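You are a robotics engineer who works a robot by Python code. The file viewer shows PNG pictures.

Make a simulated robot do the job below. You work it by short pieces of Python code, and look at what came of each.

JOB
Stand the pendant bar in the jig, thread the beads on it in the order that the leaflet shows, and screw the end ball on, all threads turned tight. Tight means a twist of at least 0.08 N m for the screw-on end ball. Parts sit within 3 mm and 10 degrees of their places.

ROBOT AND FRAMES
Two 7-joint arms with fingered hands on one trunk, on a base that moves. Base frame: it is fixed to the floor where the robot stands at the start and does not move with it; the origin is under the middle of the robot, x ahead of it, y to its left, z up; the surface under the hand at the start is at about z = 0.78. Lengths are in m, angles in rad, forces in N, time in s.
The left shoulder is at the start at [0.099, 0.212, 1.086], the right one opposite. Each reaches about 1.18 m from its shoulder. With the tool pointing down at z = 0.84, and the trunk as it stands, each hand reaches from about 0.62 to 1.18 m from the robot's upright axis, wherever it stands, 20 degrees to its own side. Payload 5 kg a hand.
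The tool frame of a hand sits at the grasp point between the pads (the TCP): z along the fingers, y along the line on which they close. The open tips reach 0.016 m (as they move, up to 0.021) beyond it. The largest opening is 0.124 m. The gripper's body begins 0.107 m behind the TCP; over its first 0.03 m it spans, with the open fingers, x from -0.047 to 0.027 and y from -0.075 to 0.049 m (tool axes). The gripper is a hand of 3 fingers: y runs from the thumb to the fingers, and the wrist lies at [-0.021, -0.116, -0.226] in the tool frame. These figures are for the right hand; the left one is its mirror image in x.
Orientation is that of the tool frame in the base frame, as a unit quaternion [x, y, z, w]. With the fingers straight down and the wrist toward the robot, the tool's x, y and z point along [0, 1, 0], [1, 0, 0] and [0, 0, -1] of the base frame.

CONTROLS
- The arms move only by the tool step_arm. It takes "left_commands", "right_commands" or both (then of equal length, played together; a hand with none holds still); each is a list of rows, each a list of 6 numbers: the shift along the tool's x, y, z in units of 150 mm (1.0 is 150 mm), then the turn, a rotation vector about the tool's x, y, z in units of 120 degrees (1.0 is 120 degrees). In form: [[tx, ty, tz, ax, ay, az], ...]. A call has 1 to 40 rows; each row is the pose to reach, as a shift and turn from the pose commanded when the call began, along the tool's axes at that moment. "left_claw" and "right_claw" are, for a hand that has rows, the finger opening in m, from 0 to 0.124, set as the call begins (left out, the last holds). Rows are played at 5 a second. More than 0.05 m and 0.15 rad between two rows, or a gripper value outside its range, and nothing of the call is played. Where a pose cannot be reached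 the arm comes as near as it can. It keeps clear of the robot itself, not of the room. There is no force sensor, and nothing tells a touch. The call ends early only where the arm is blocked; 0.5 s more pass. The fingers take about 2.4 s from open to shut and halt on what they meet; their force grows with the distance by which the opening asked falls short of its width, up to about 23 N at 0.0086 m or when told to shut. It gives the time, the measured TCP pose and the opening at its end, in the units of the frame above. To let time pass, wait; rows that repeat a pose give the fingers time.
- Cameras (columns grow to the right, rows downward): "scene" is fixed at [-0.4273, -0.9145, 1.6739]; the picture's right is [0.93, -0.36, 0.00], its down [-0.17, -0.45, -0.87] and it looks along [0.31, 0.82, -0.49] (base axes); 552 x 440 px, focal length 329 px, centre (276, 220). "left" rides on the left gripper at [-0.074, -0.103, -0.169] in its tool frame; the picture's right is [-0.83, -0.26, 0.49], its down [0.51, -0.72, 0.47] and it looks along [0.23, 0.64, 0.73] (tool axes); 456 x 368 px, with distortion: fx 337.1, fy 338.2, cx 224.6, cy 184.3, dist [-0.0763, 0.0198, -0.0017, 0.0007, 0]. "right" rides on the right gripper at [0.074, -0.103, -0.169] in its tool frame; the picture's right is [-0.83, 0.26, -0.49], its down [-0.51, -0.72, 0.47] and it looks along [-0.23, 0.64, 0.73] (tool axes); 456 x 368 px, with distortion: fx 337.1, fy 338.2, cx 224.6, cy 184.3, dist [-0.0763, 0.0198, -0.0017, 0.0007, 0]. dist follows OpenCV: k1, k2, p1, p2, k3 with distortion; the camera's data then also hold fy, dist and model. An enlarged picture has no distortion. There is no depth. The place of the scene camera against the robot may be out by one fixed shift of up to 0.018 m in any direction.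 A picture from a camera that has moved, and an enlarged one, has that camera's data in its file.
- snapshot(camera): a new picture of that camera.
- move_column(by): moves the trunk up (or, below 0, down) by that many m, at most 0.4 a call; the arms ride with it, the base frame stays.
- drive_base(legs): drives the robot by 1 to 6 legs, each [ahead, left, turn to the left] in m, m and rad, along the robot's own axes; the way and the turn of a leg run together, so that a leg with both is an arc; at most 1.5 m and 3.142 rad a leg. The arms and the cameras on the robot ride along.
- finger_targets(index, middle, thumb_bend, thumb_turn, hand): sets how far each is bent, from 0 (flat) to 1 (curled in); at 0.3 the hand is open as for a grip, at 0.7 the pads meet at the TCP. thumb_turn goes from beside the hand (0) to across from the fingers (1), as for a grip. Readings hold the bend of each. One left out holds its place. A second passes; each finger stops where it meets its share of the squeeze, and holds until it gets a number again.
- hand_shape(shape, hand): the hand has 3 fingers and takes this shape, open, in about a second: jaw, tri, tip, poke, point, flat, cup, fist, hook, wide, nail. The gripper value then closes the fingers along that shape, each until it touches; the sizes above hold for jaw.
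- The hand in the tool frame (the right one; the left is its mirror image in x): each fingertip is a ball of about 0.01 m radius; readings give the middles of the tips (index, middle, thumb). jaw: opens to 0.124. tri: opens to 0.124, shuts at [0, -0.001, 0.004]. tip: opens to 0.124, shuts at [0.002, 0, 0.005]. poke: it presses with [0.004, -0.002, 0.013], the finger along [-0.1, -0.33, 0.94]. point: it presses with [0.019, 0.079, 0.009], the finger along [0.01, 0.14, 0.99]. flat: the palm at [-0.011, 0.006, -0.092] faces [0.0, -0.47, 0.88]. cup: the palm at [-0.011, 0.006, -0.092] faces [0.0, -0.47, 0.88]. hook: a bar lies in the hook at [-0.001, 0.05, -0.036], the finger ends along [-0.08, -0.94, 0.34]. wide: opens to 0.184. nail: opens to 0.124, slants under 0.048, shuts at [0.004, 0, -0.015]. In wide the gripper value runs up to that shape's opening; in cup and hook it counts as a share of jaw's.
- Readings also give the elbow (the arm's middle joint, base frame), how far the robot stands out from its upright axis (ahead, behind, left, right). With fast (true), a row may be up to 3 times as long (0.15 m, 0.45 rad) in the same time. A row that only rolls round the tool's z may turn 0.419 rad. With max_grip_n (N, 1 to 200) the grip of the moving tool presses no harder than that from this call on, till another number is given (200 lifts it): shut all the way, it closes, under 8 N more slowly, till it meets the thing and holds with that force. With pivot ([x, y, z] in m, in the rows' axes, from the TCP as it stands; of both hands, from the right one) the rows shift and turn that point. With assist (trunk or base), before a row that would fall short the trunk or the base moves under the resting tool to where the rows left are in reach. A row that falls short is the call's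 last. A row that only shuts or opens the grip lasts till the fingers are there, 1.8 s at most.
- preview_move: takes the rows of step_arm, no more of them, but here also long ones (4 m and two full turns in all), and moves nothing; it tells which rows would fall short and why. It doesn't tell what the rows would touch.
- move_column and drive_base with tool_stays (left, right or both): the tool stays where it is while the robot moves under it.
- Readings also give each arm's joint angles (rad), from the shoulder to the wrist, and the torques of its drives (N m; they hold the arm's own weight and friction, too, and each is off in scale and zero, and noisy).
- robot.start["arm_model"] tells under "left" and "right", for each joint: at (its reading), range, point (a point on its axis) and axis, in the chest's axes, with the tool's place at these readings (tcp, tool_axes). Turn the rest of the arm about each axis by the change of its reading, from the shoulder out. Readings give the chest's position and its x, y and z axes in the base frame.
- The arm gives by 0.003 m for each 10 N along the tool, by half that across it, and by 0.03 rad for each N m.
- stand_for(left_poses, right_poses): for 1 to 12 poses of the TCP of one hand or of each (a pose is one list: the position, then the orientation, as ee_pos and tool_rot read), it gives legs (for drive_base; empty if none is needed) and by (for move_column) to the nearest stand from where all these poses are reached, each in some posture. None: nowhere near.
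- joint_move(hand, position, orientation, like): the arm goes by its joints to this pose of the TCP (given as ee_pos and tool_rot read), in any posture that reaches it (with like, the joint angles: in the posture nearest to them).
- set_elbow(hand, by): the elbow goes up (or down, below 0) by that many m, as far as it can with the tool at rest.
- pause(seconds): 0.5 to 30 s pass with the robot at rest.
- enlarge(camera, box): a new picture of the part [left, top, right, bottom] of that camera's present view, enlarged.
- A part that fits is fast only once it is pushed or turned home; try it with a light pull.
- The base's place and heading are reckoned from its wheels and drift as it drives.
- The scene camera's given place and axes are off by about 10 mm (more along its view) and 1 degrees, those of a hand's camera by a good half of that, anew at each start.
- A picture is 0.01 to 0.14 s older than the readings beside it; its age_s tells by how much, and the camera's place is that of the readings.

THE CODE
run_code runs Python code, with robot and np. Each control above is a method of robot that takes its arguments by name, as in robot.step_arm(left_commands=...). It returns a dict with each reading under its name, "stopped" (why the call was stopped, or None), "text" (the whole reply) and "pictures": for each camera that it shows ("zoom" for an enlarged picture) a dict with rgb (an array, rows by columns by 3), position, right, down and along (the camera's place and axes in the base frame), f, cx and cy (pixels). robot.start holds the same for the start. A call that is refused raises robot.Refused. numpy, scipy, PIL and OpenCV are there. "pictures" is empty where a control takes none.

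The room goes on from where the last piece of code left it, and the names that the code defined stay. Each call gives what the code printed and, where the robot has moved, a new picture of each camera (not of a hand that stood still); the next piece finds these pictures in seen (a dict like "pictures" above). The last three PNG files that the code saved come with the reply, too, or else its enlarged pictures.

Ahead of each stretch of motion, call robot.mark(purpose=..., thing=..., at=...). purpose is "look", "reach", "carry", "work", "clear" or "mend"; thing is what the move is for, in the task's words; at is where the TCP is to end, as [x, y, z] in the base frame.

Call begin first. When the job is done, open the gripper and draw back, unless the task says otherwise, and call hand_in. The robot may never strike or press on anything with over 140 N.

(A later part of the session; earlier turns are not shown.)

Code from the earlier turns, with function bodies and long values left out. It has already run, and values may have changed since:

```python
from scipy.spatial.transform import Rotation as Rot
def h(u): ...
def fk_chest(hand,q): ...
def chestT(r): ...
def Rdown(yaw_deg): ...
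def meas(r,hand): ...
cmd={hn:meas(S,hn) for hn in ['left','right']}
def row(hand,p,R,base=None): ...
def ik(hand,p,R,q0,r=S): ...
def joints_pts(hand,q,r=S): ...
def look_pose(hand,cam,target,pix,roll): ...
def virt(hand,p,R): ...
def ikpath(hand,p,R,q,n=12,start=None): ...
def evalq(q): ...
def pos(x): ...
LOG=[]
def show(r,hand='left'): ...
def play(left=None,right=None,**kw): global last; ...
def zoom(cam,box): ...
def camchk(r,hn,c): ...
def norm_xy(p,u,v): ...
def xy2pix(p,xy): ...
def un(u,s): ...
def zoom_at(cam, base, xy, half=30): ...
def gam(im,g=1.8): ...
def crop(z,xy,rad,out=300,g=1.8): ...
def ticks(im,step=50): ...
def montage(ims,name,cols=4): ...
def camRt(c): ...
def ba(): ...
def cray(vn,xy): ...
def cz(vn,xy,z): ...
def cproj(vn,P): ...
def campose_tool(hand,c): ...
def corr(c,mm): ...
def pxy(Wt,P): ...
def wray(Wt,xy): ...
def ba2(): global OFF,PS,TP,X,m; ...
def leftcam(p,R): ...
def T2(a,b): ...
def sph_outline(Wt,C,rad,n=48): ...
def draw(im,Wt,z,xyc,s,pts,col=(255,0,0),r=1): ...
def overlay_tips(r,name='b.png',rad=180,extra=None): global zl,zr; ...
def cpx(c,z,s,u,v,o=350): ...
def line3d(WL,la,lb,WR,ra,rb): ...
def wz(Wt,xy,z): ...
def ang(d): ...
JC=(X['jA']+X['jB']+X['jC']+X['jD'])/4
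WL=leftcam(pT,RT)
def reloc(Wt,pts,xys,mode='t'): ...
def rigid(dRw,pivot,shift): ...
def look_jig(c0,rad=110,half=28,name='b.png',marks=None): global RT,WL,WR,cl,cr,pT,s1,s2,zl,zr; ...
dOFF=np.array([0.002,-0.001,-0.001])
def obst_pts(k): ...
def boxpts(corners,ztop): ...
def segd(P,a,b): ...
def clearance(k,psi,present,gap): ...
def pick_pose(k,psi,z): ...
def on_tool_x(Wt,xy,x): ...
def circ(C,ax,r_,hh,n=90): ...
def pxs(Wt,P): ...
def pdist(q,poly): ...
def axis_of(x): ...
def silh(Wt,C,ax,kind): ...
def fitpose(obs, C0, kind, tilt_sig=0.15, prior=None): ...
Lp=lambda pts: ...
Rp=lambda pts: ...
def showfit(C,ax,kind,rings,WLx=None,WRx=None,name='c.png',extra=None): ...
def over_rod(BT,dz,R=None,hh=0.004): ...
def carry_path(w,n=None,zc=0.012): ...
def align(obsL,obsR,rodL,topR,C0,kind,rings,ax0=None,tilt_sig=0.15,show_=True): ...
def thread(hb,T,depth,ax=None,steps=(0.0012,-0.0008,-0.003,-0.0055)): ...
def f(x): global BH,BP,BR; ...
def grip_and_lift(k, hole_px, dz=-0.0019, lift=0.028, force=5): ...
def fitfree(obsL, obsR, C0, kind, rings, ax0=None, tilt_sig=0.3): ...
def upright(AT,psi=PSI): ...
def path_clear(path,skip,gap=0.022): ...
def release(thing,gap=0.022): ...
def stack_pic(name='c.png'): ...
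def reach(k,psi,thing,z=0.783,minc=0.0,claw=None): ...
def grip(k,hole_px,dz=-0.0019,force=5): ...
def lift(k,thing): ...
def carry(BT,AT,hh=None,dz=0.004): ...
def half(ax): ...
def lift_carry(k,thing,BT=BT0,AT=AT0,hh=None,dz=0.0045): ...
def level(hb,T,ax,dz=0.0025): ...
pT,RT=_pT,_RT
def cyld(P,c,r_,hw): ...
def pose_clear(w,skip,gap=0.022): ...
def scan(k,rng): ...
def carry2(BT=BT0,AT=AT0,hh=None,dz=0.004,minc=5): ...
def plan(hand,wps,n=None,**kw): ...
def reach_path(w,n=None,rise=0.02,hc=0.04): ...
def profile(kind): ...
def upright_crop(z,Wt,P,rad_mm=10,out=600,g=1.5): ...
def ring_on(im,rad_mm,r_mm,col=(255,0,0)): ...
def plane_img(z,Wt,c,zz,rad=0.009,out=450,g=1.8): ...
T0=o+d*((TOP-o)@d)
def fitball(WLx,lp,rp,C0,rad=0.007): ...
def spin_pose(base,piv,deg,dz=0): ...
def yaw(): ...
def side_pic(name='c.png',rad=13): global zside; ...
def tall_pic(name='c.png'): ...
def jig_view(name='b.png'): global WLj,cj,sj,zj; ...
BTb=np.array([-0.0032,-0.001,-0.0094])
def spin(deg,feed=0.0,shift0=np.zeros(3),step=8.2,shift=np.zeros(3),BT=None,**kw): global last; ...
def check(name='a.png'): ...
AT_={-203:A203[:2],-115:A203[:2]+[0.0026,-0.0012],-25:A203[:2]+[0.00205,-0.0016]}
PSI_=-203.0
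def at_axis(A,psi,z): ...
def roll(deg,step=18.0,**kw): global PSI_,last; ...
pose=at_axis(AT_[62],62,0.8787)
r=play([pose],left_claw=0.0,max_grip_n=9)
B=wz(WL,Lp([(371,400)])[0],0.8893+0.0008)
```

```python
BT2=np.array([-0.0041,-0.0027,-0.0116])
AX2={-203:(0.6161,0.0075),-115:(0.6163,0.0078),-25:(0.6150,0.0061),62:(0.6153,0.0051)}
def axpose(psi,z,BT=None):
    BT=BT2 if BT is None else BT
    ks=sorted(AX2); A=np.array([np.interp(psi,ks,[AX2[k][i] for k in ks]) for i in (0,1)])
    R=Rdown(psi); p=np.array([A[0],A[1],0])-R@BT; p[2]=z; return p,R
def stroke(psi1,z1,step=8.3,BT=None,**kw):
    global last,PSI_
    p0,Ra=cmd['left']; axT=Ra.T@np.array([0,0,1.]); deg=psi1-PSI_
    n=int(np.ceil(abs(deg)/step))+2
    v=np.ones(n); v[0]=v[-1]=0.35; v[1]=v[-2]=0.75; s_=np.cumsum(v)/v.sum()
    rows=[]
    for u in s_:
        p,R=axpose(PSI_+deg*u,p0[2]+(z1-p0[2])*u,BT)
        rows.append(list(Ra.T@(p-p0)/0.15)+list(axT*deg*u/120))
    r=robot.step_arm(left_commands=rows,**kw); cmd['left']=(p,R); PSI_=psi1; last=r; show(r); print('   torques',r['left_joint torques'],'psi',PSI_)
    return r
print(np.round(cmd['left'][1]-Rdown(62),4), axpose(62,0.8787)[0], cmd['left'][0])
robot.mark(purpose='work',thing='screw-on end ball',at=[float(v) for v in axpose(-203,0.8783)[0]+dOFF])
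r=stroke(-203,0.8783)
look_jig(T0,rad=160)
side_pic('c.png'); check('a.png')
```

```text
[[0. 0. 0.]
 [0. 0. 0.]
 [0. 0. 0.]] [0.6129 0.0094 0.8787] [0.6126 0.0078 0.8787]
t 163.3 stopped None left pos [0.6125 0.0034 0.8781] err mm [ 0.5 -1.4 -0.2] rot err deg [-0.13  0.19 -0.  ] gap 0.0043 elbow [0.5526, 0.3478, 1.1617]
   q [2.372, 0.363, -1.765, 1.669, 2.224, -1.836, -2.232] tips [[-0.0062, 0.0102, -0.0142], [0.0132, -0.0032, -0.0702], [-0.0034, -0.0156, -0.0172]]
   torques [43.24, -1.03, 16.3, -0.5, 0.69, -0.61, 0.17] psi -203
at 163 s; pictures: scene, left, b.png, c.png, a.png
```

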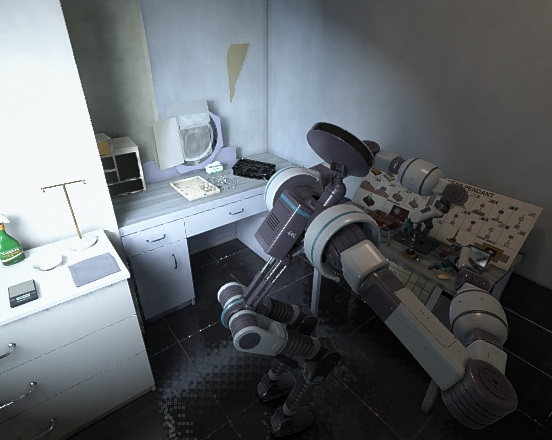

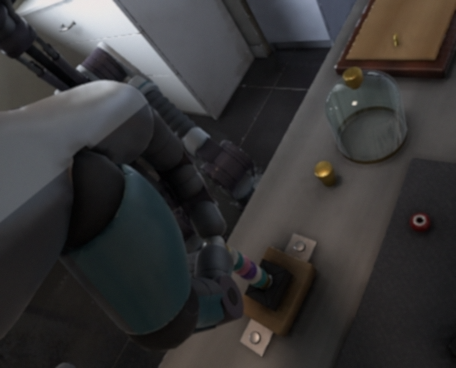

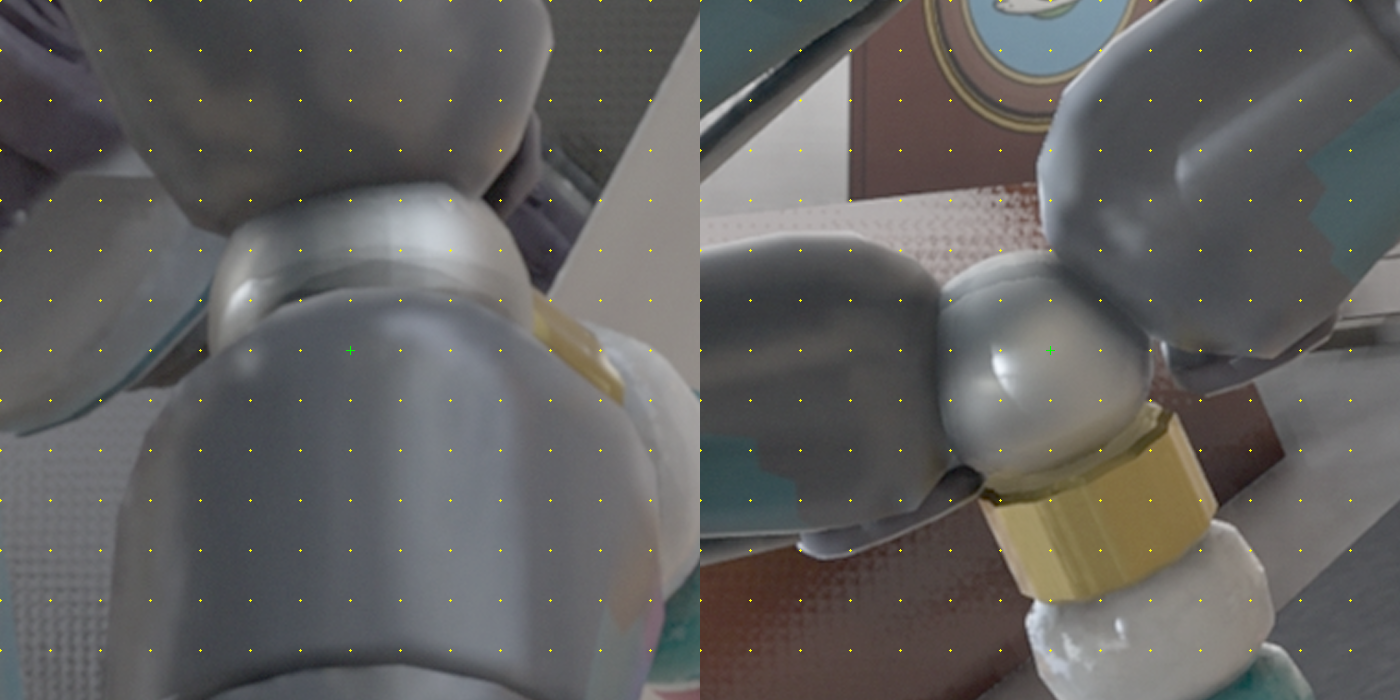

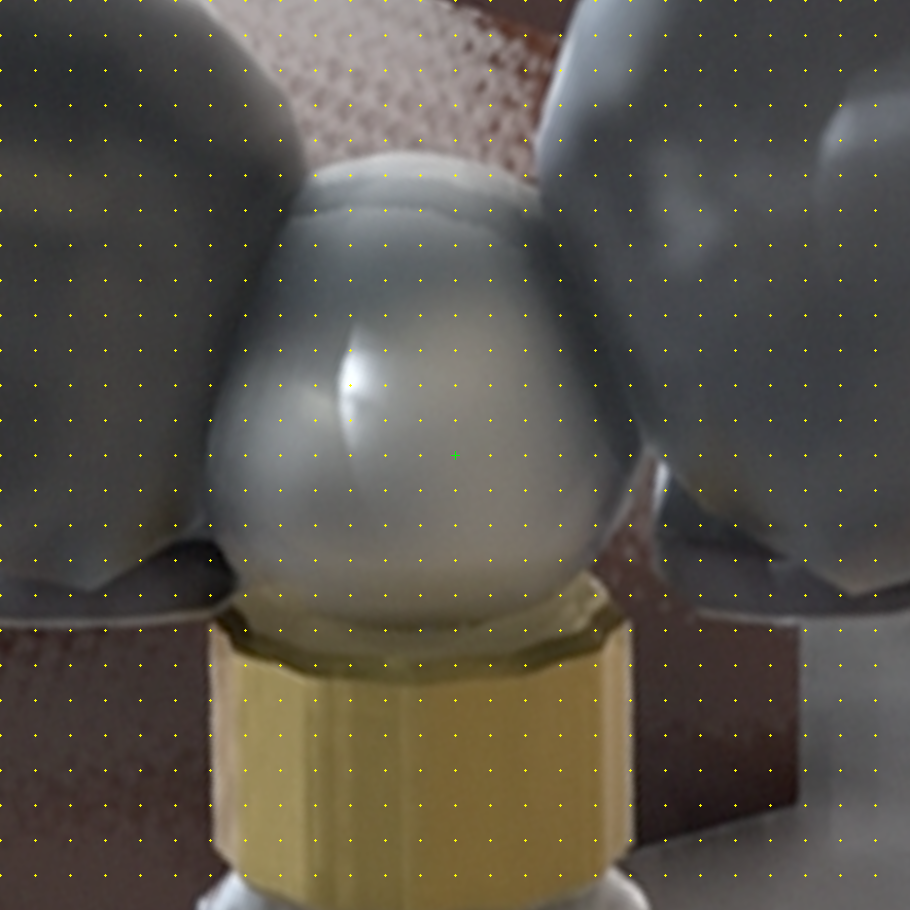

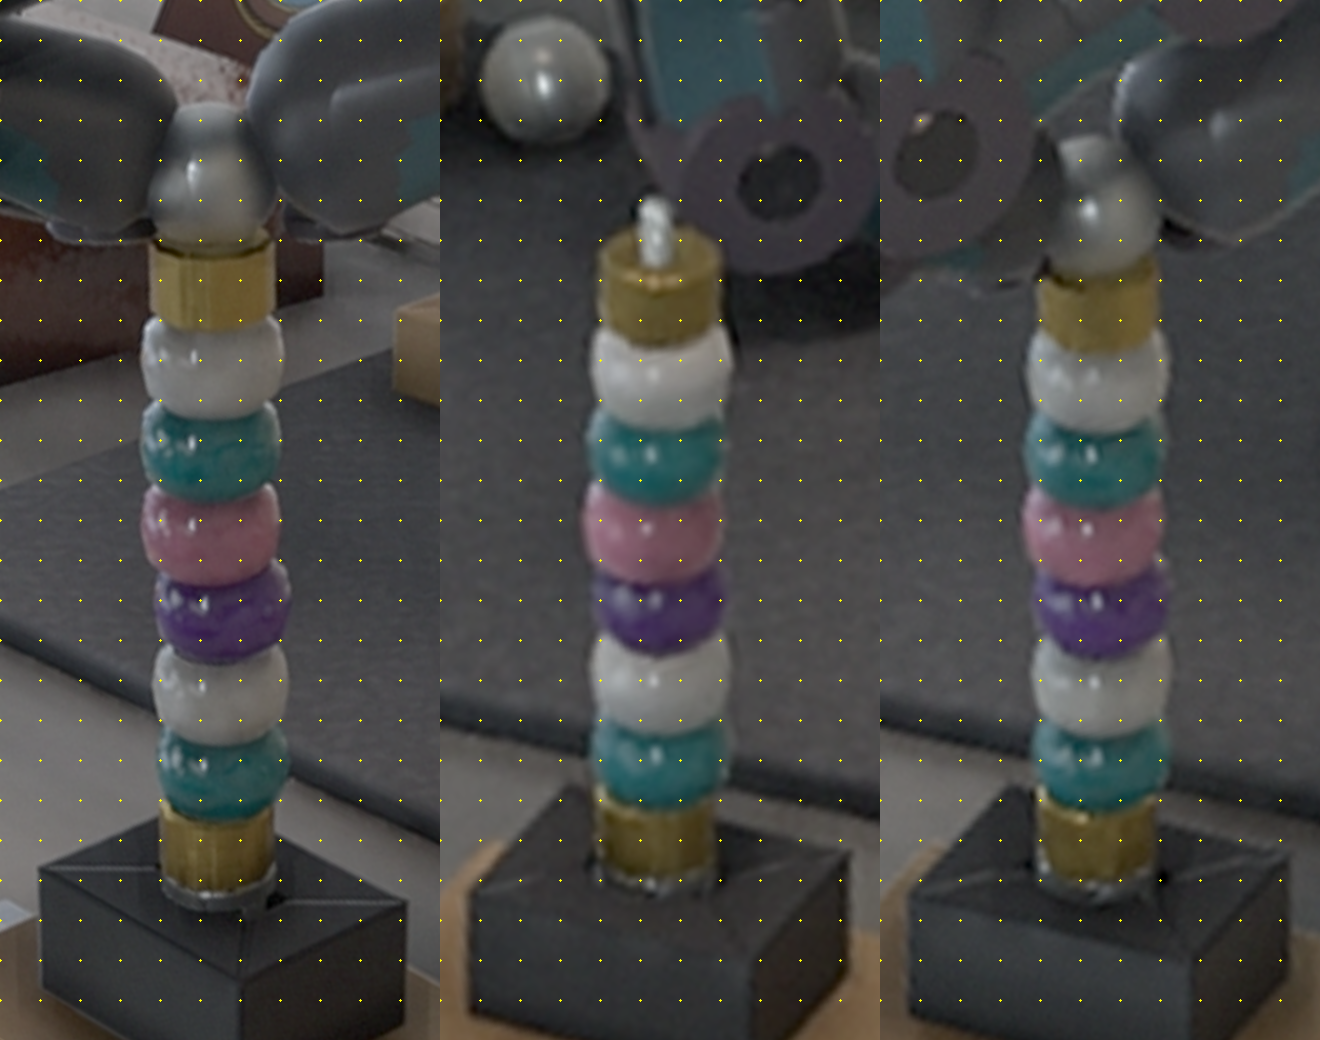

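```python
seen_=set()
for r_ in LOG:
    for h in ('left','right'):
        if r_.get(h+'_shape') in ('tri','tip','jaw'):
            key=(h,r_[h+'_shape'],round(r_[h+'_finger_gap'],3))
            if key in seen_: continue
            seen_.add(key); print(r_['clock'],key,r_[h+'_bend'],r_[h+'_fingertips'])
print([ (r_['clock'],r_['left_joint torques'][6]) for r_ in LOG[-25:]])
```

```text
4.4 ('left', 'tip', 0.04) [0.56, 0.93, 0.57, 1.0] [[-0.0015, 0.0291, 0.0056], [0.0138, -0.0056, -0.0576], [0.0005, -0.0304, 0.0037]]
4.4 ('right', 'jaw', 0.124) [0.3, 0.3, 0.3, 0.97] [[0.0091, 0.0708, 0.0043], [-0.0157, 0.0715, 0.0053], [-0.0004, -0.0713, 0.0024]]
7.9 ('left', 'tip', 0.024) [0.6, 0.93, 0.62, 1.0] [[-0.0016, 0.0222, 0.006], [0.0131, -0.004, -0.057], [0.0002, -0.0235, 0.0032]]
8.6 ('left', 'tip', 0.014) [0.64, 0.93, 0.65, 1.0] [[-0.0035, 0.0153, 0.0058], [0.0131, -0.004, -0.057], [-0.0004, -0.0174, 0.0027]]
9.7 ('left', 'tip', 0.0) [0.71, 0.94, 0.72, 1.0] [[-0.0038, 0.0042, 0.0039], [0.0126, -0.0046, -0.0589], [0.0002, -0.0089, 0.0033]]
13.8 ('left', 'tri', 0.013) [0.68, 0.68, 0.65, 1.0] [[-0.0118, 0.013, 0.0041], [0.0121, 0.0136, 0.0043], [-0.0008, -0.0131, 0.0017]]
15.5 ('left', 'tip', 0.085) [0.42, 0.93, 0.43, 0.99] [[0.0004, 0.0529, 0.0052], [0.0131, -0.0037, -0.0561], [-0.0004, -0.0541, 0.0036]]
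17.5 ('left', 'tip', 0.008) [0.67, 0.93, 0.68, 1.0] [[-0.003, 0.0137, 0.0045], [0.0131, -0.0046, -0.0562], [0.0001, -0.0142, 0.0041]]
[(104.0, 0.2), (105.5, 0.18), (106.7, 0.22), (111.3, 0.31), (112.7, 0.25), (114.0, 0.28), (116.8, 0.31), (117.3, 0.27), (118.6, 0.2), (119.8, 0.14), (122.4, 0.23), (123.8, 0.21), (125.3, 0.27), (128.2, 0.24), (131.0, 0.27), (133.3, 0.22), (134.0, 0.32), (135.7, 0.34), (137.0, 0.29), (140.3, 0.18), (141.0, 0.28), (142.2, 0.24), (149.3, 0.17), (154.3, 0.09), (156.0, 0.17)]
at 163 s; pictures: none, as the robot has not moved
```

```python
BT3=np.array([0.0,0.0025,0.0035])
robot.mark(purpose='work',thing='screw-on end ball',at=[float(v) for v in axpose(62,0.925,BT3)[0]+dOFF])
r=play([cmd['left']],left_claw=0.032)
side_pic('c.png')
p0,Ra=cmd['left']
lift=0.925-p0[2]
deg=265; n=16
v=np.ones(n); v[0]=v[-1]=0.5; s_=np.cumsum(v)/v.sum()
rows=[[0,0,-lift*u/0.15,0,0,0] for u in (0.2,0.6,1.0)]+[[0,0,-lift/0.15,0,0,-deg*u/120] for u in s_]
pv=robot.preview_move(left_commands=rows,pivot=list(map(float,BT2)))
print(pv['text'][:600]); print(r['left_finger_gap'])
```

```text
t 164.9 stopped None left pos [0.6124 0.0035 0.8778] err mm [ 0.4 -1.3 -0.5] rot err deg [-0.06  0.1   0.16] gap 0.0325 elbow [0.5526, 0.3478, 1.1617]
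   q [2.372, 0.365, -1.766, 1.669, 2.224, -1.836, -2.231] tips [[-0.0044, 0.0261, -0.0133], [0.0126, -0.0052, -0.0569], [-0.0029, -0.027, -0.0157]]
every row is in reach
left fingertips at the last pose, as now bent (base frame): [[0.631, 0.033, 0.938], [0.601, 0.013, 0.981], [0.605, -0.014, 0.94]]
0.0325
at 165 s; pictures: scene, left, c.png
```

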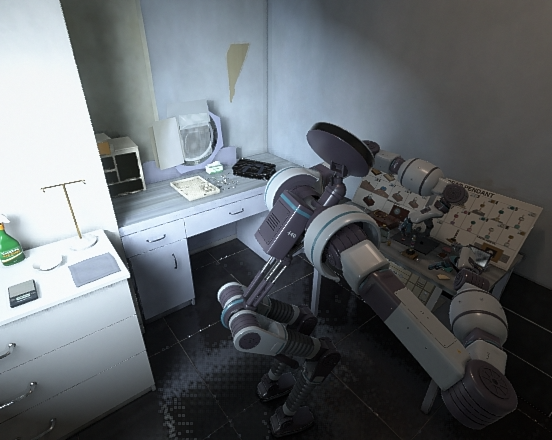

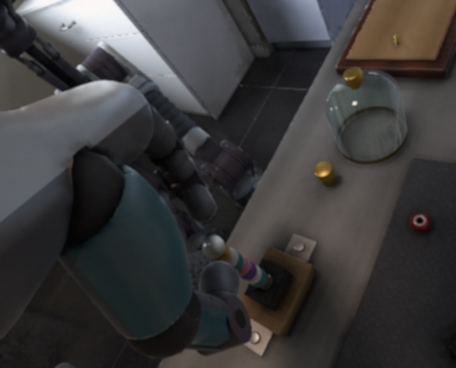

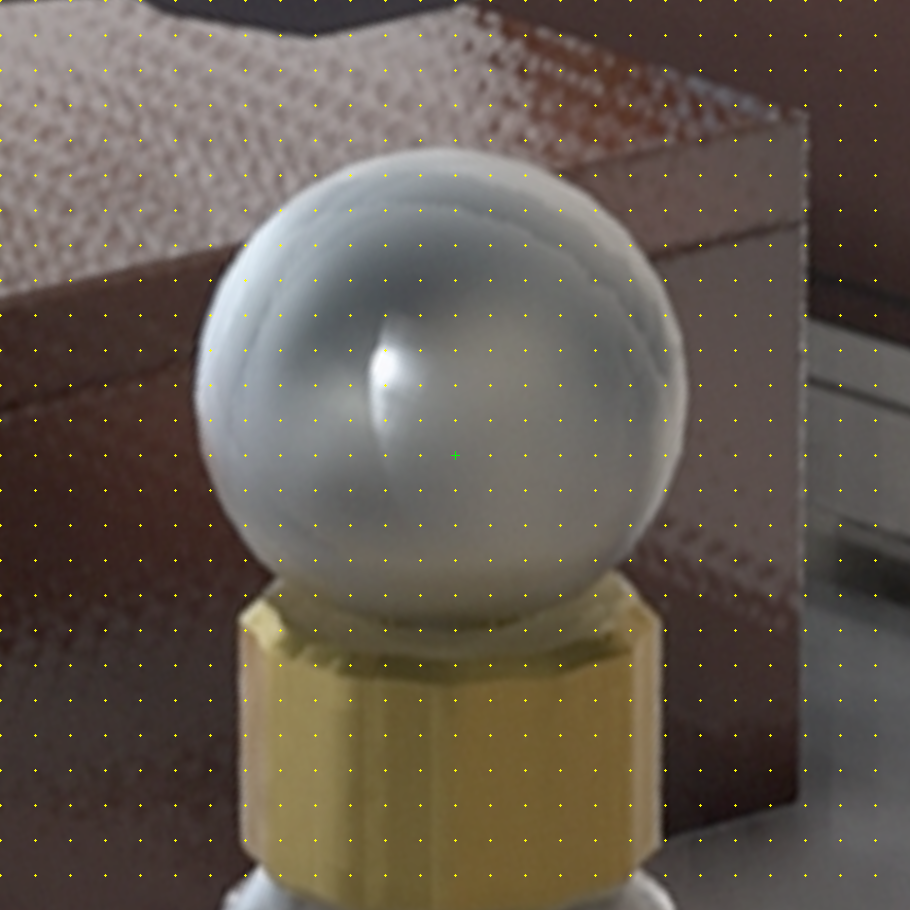

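```python
r=robot.step_arm(left_commands=rows,pivot=list(map(float,BT2)))
piv=p0+Ra@BT2; D=Rot.from_euler('z',deg,degrees=True).as_matrix()
cmd['left']=(piv+D@(p0-piv)+np.array([0,0,lift]),D@Ra); PSI_+=deg; last=r; show(r); print(PSI_, r['left_joint torques'])
if r['stopped'] is None and r['left_ee_pos'][2]>0.92:
    r=robot.hand_shape(shape='tri',hand='left'); last=r
    print(r['left_fingertips'],r['left_finger_gap'],r['left_ee_pos'])
look_jig(T0,rad=130); side_pic('c.png')
```

```text
t 169.6 stopped None left pos [0.6154 0.0121 0.9234] err mm [ 1.7  0.3 -1.6] rot err deg [-0.03 -0.11  0.12] gap 0.0327 elbow [0.5136, 0.3356, 1.2968]
   q [2.676, 0.333, -1.929, 2.063, 1.618, -1.791, 2.693] tips [[-0.0044, 0.0261, -0.0133], [0.0126, -0.0052, -0.0569], [-0.0029, -0.027, -0.0157]]
62 [38.54, 0.05, 14.31, -4.17, -0.7, -0.96, 0.11]
[[-0.0114, 0.0683, 0.0044], [0.0134, 0.0681, 0.0059], [-0.0012, -0.0712, 0.0035]] 0.1187 [0.6153, 0.012, 0.9231]
at 170 s; pictures: scene, left, b.png, c.png
```

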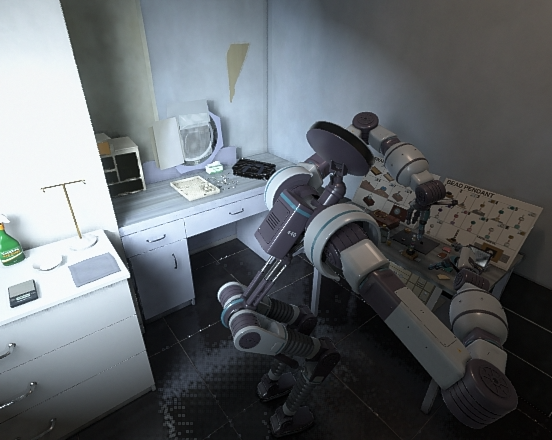

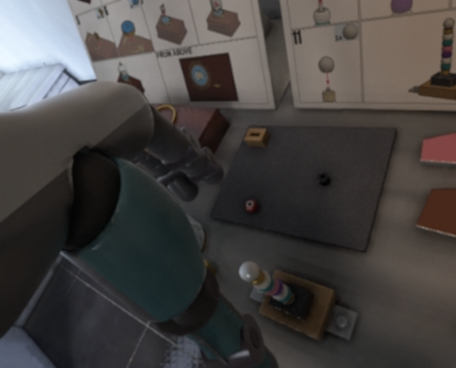

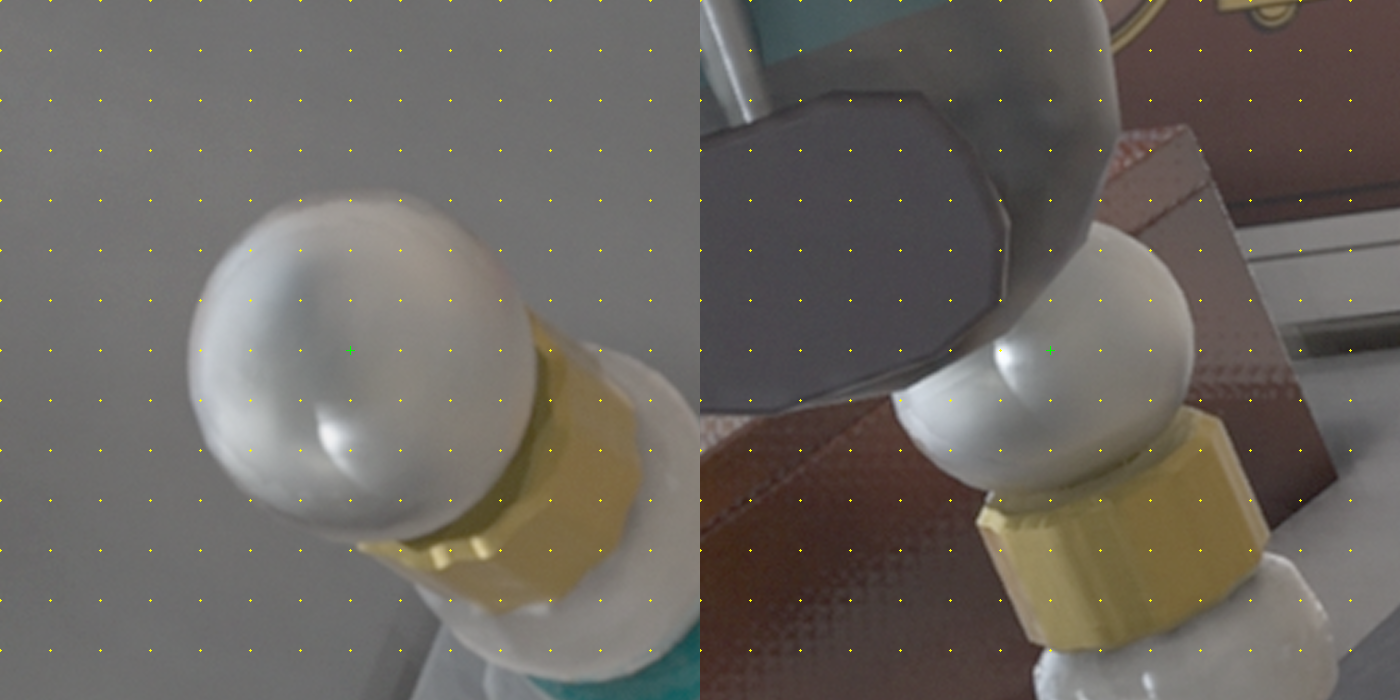

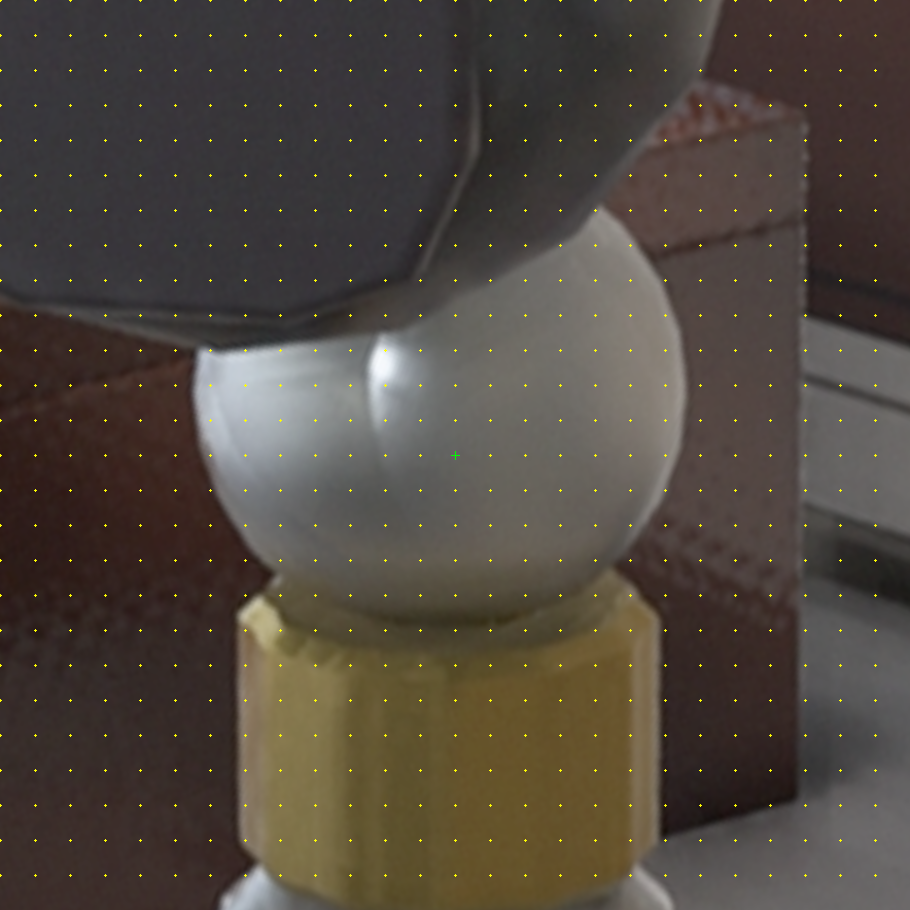

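```python
tgt=axpose(62,0.894,BT3)
robot.mark(purpose='reach',thing='screw-on end ball',at=[float(v) for v in tgt[0]+dOFF])
path=plan('left',[tgt],n=8)
r=play(path,left_claw=0.032,max_grip_n=14)
look_jig(T0,rad=200,half=36)
print(r['left_bend'])
```

```text
t 172.6 stopped None left pos [0.6148 0.0036 0.8926] err mm [ 0.7  0.7 -1.4] rot err deg [ 0.11 -0.03  0.09] gap 0.0323 elbow [0.5264, 0.3222, 1.2772]
   q [2.63, 0.305, -1.95, 2.054, 1.583, -1.775, 2.723] tips [[-0.0118, 0.0245, 0.0053], [0.0122, 0.0256, 0.0046], [0.0001, -0.0269, 0.003]]
[0.6, 0.6, 0.59, 1.0]
at 173 s; pictures: scene, left, b.png
```

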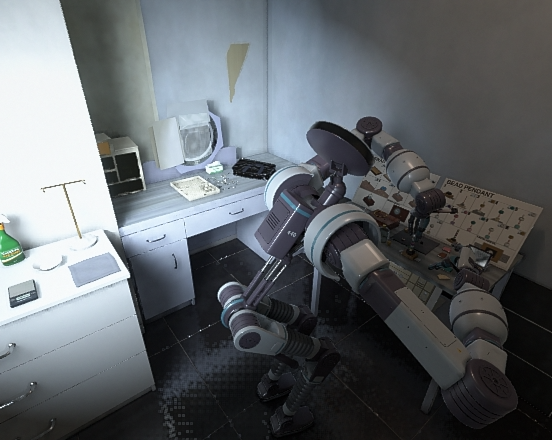

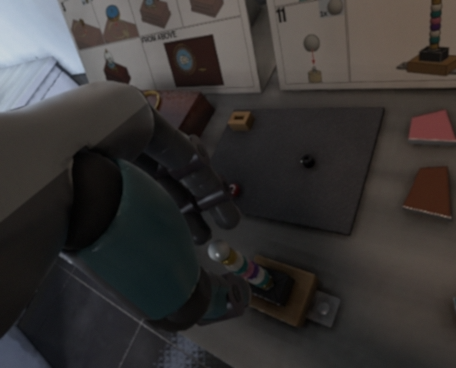

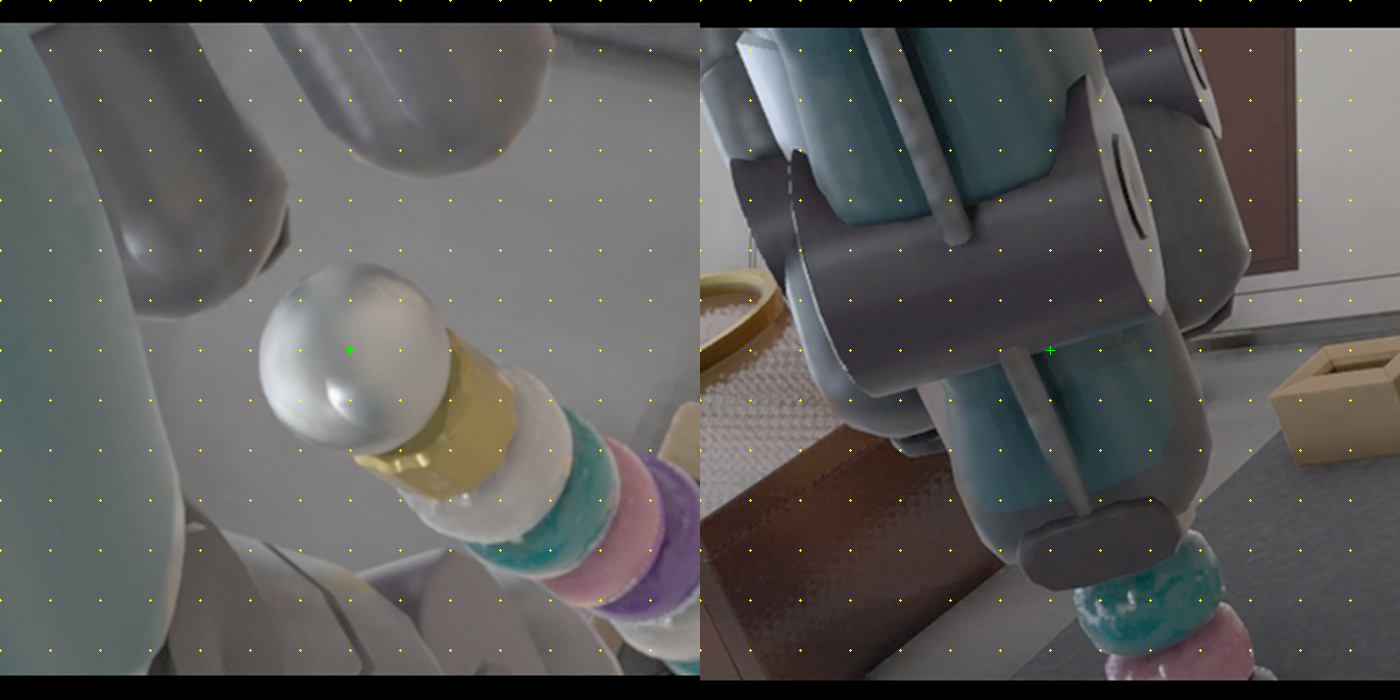

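```python
B=wz(WL,Lp([(355,358)])[0],0.8889); print(B, RT.T@(B-pT))
tips=[pT+RT@np.array(t) for t in r['left_fingertips']]
look_jig(T0,rad=200,half=36,marks=tips)
```

```text
[0.6177 0.0045 0.8889] [-0.0002  0.0031  0.0041]
at 173 s; pictures: b.png
```

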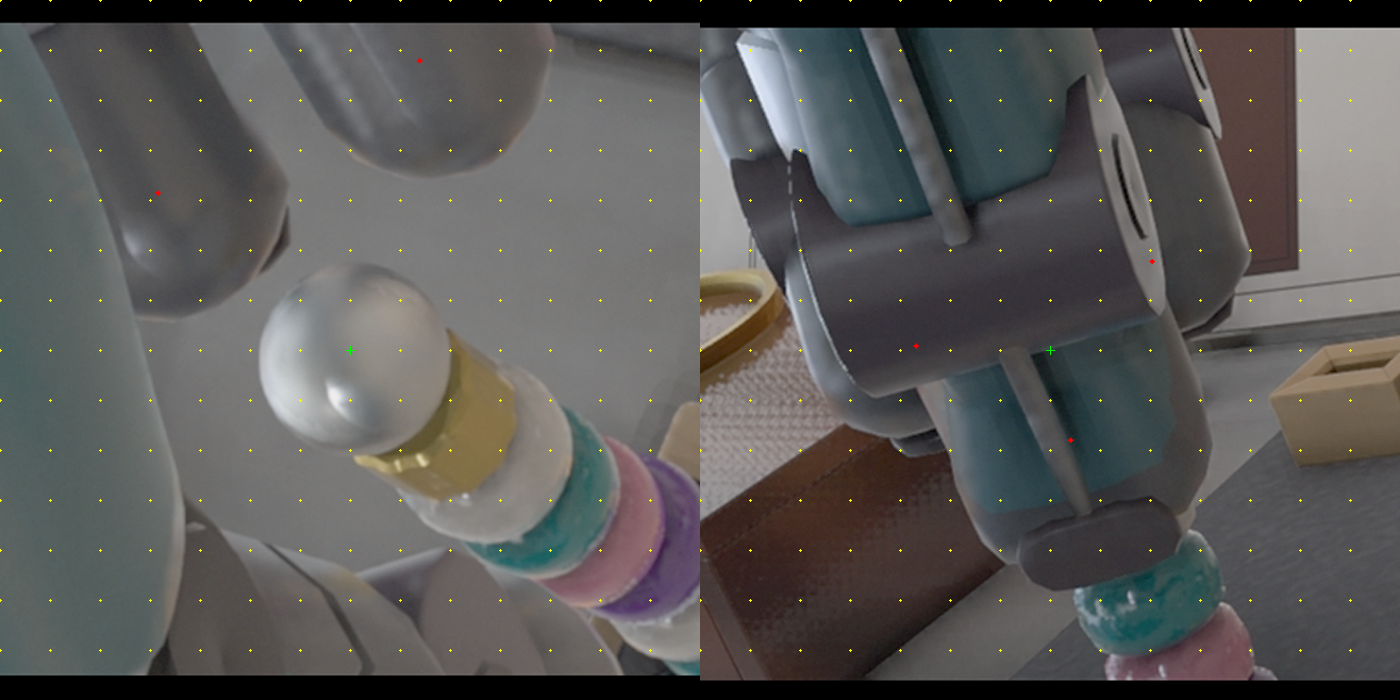

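```python
robot.mark(purpose='work',thing='screw-on end ball',at=[float(v) for v in cmd['left'][0]+dOFF])
r=play([cmd['left']],left_claw=0.0,max_grip_n=14)
print(r['left_bend'],r['left_joint torques'])
look_jig(T0,rad=200,half=36,marks=[pT+RT@np.array(t) for t in r['left_fingertips']]); check('a.png')
```

```text
t 174.3 stopped None left pos [0.6149 0.0037 0.8926] err mm [ 0.8  0.8 -1.4] rot err deg [ 0.22 -0.06  0.12] gap 0.0023 elbow [0.5224, 0.3233, 1.2754]
   q [2.63, 0.305, -1.95, 2.054, 1.583, -1.775, 2.724] tips [[-0.012, 0.01, 0.0056], [0.0115, 0.0115, 0.0051], [0.0003, -0.012, 0.0028]]
[0.69, 0.69, 0.69, 1.0] [38.2, 0.27, 14.93, -3.77, -0.65, -0.97, 0.22]
at 174 s; pictures: scene, left, b.png, a.png
```

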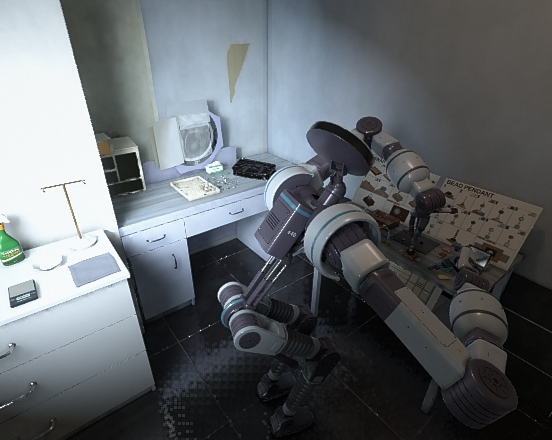

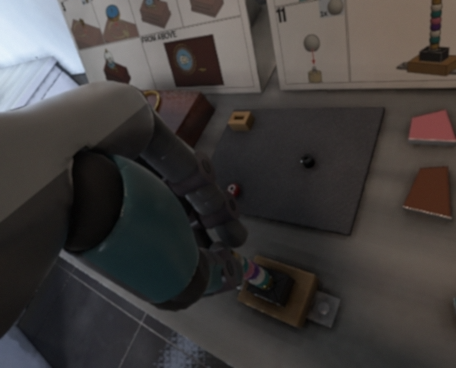

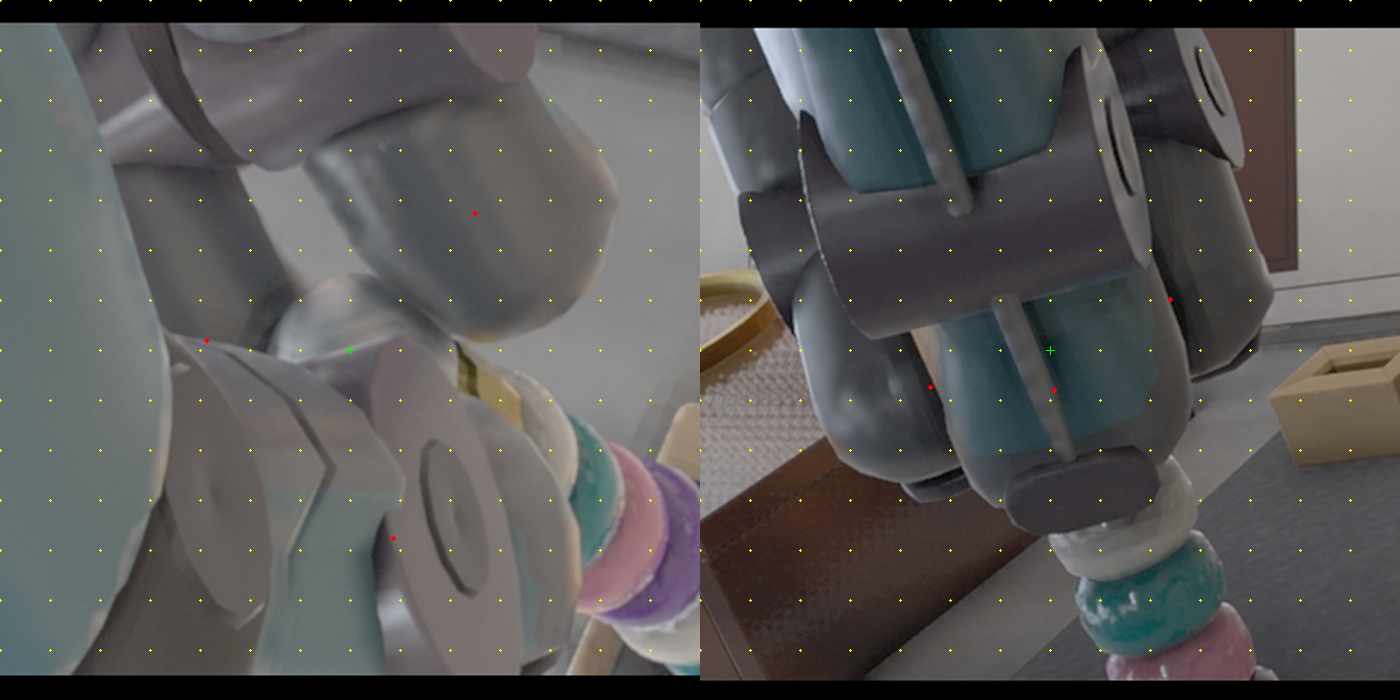

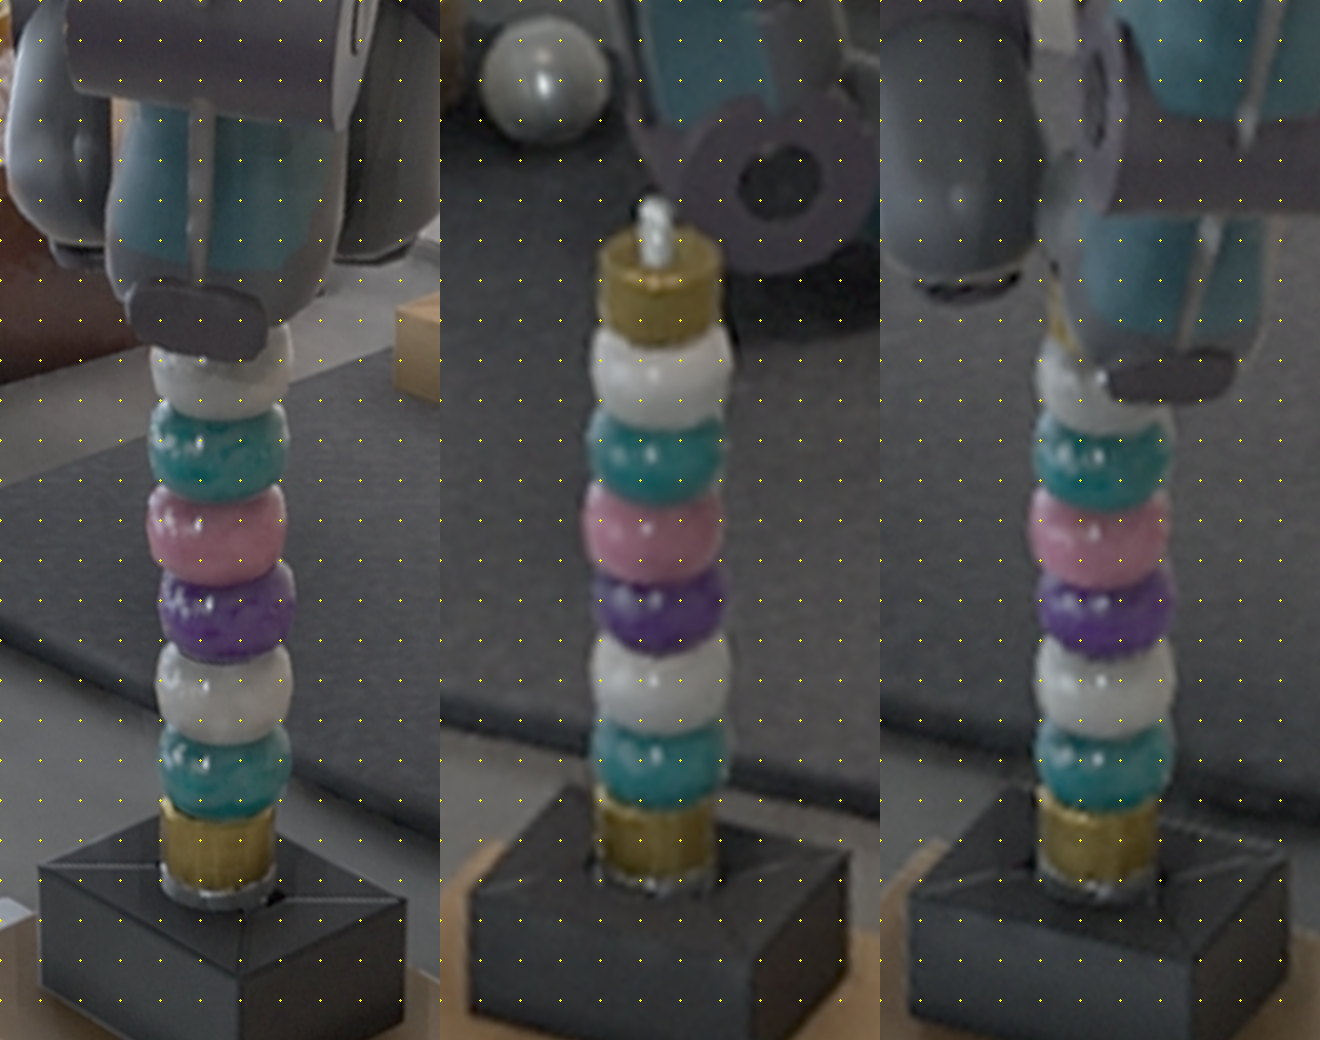

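```python
BT3=np.array([0.0,0.0025,0.0035])
robot.mark(purpose='work',thing='screw-on end ball',at=[float(v) for v in axpose(-25,0.8932,BT3)[0]+dOFF])
r=stroke(-25,0.8932,BT=BT3)
print(r['left_bend'])
side_pic('c.png'); check('a.png')
```

```text
t 177.2 stopped None left pos [0.6139 0.0075 0.8934] err mm [1.2 0.3 0.2] rot err deg [ 0.12 -0.19  0.09] gap 0.0013 elbow [0.4549, 0.4981, 1.237]
   q [2.613, 0.705, -1.955, 2.3, 1.082, -1.056, 1.34] tips [[-0.012, 0.01, 0.0056], [0.0117, 0.0092, 0.0048], [-0.0008, -0.0113, 0.0026]]
   torques [33.78, -5.25, 14.43, -2.23, -0.97, 0.43, 0.28] psi -25
[0.7, 0.7, 0.69, 1.0]
at 177 s; pictures: scene, left, c.png, a.png
```

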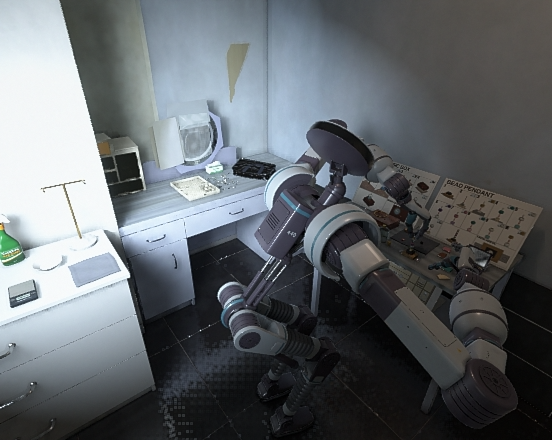

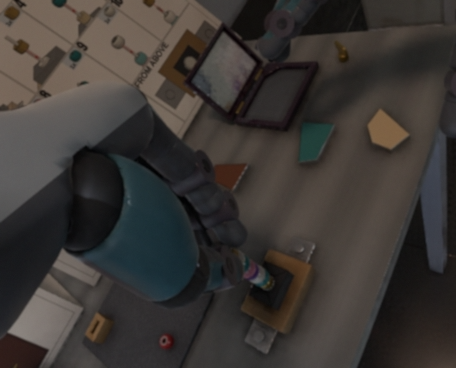

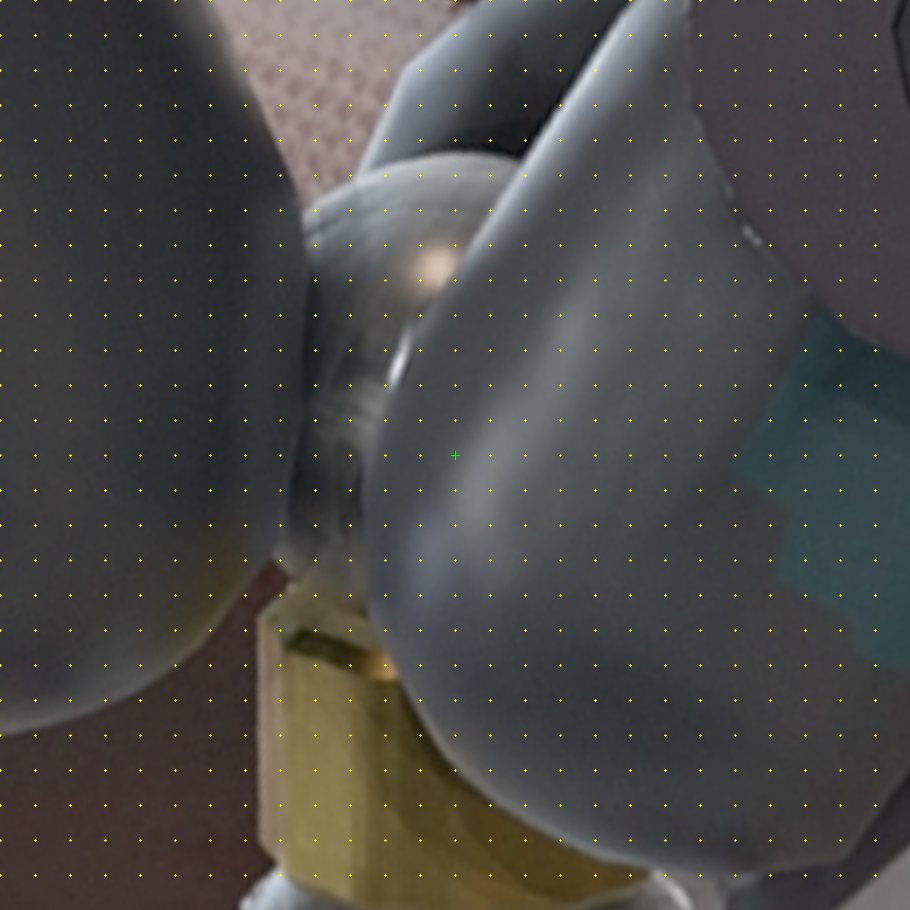

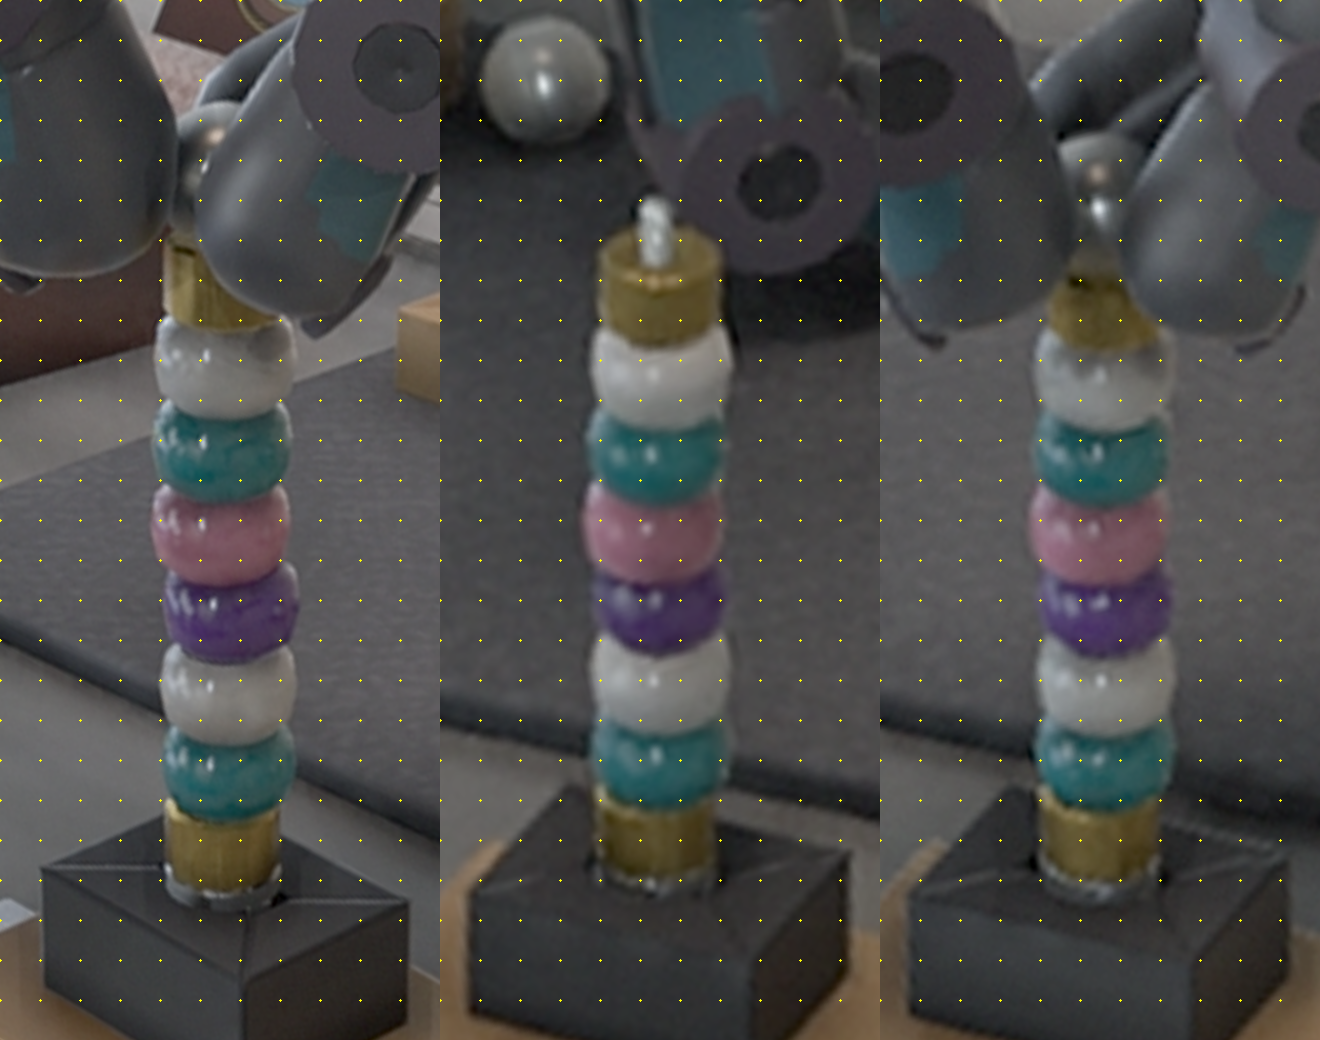

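```python
robot.mark(purpose='work',thing='screw-on end ball',at=[float(v) for v in axpose(-203,0.8930,BT3)[0]+dOFF])
r=stroke(-203,0.8930,BT=BT3)
print(r['left_bend'])
side_pic('c.png'); check('a.png')
```

```text
t 182.5 stopped None left pos [0.6187 0.0058 0.8938] err mm [ 0.3 -0.7  0.8] rot err deg [ 0.03  0.16 -0.  ] gap 0.0008 elbow [0.5461, 0.348, 1.1765]
   q [2.414, 0.358, -1.784, 1.651, 2.255, -1.847, -2.253] tips [[-0.012, 0.01, 0.0056], [0.013, 0.0087, 0.0035], [-0.0008, -0.0113, 0.0026]]
   torques [41.7, -0.8, 13.52, -0.86, 0.35, -0.4, 0.16] psi -203
[0.69, 0.7, 0.69, 1.0]
at 182 s; pictures: scene, left, c.png, a.png
```

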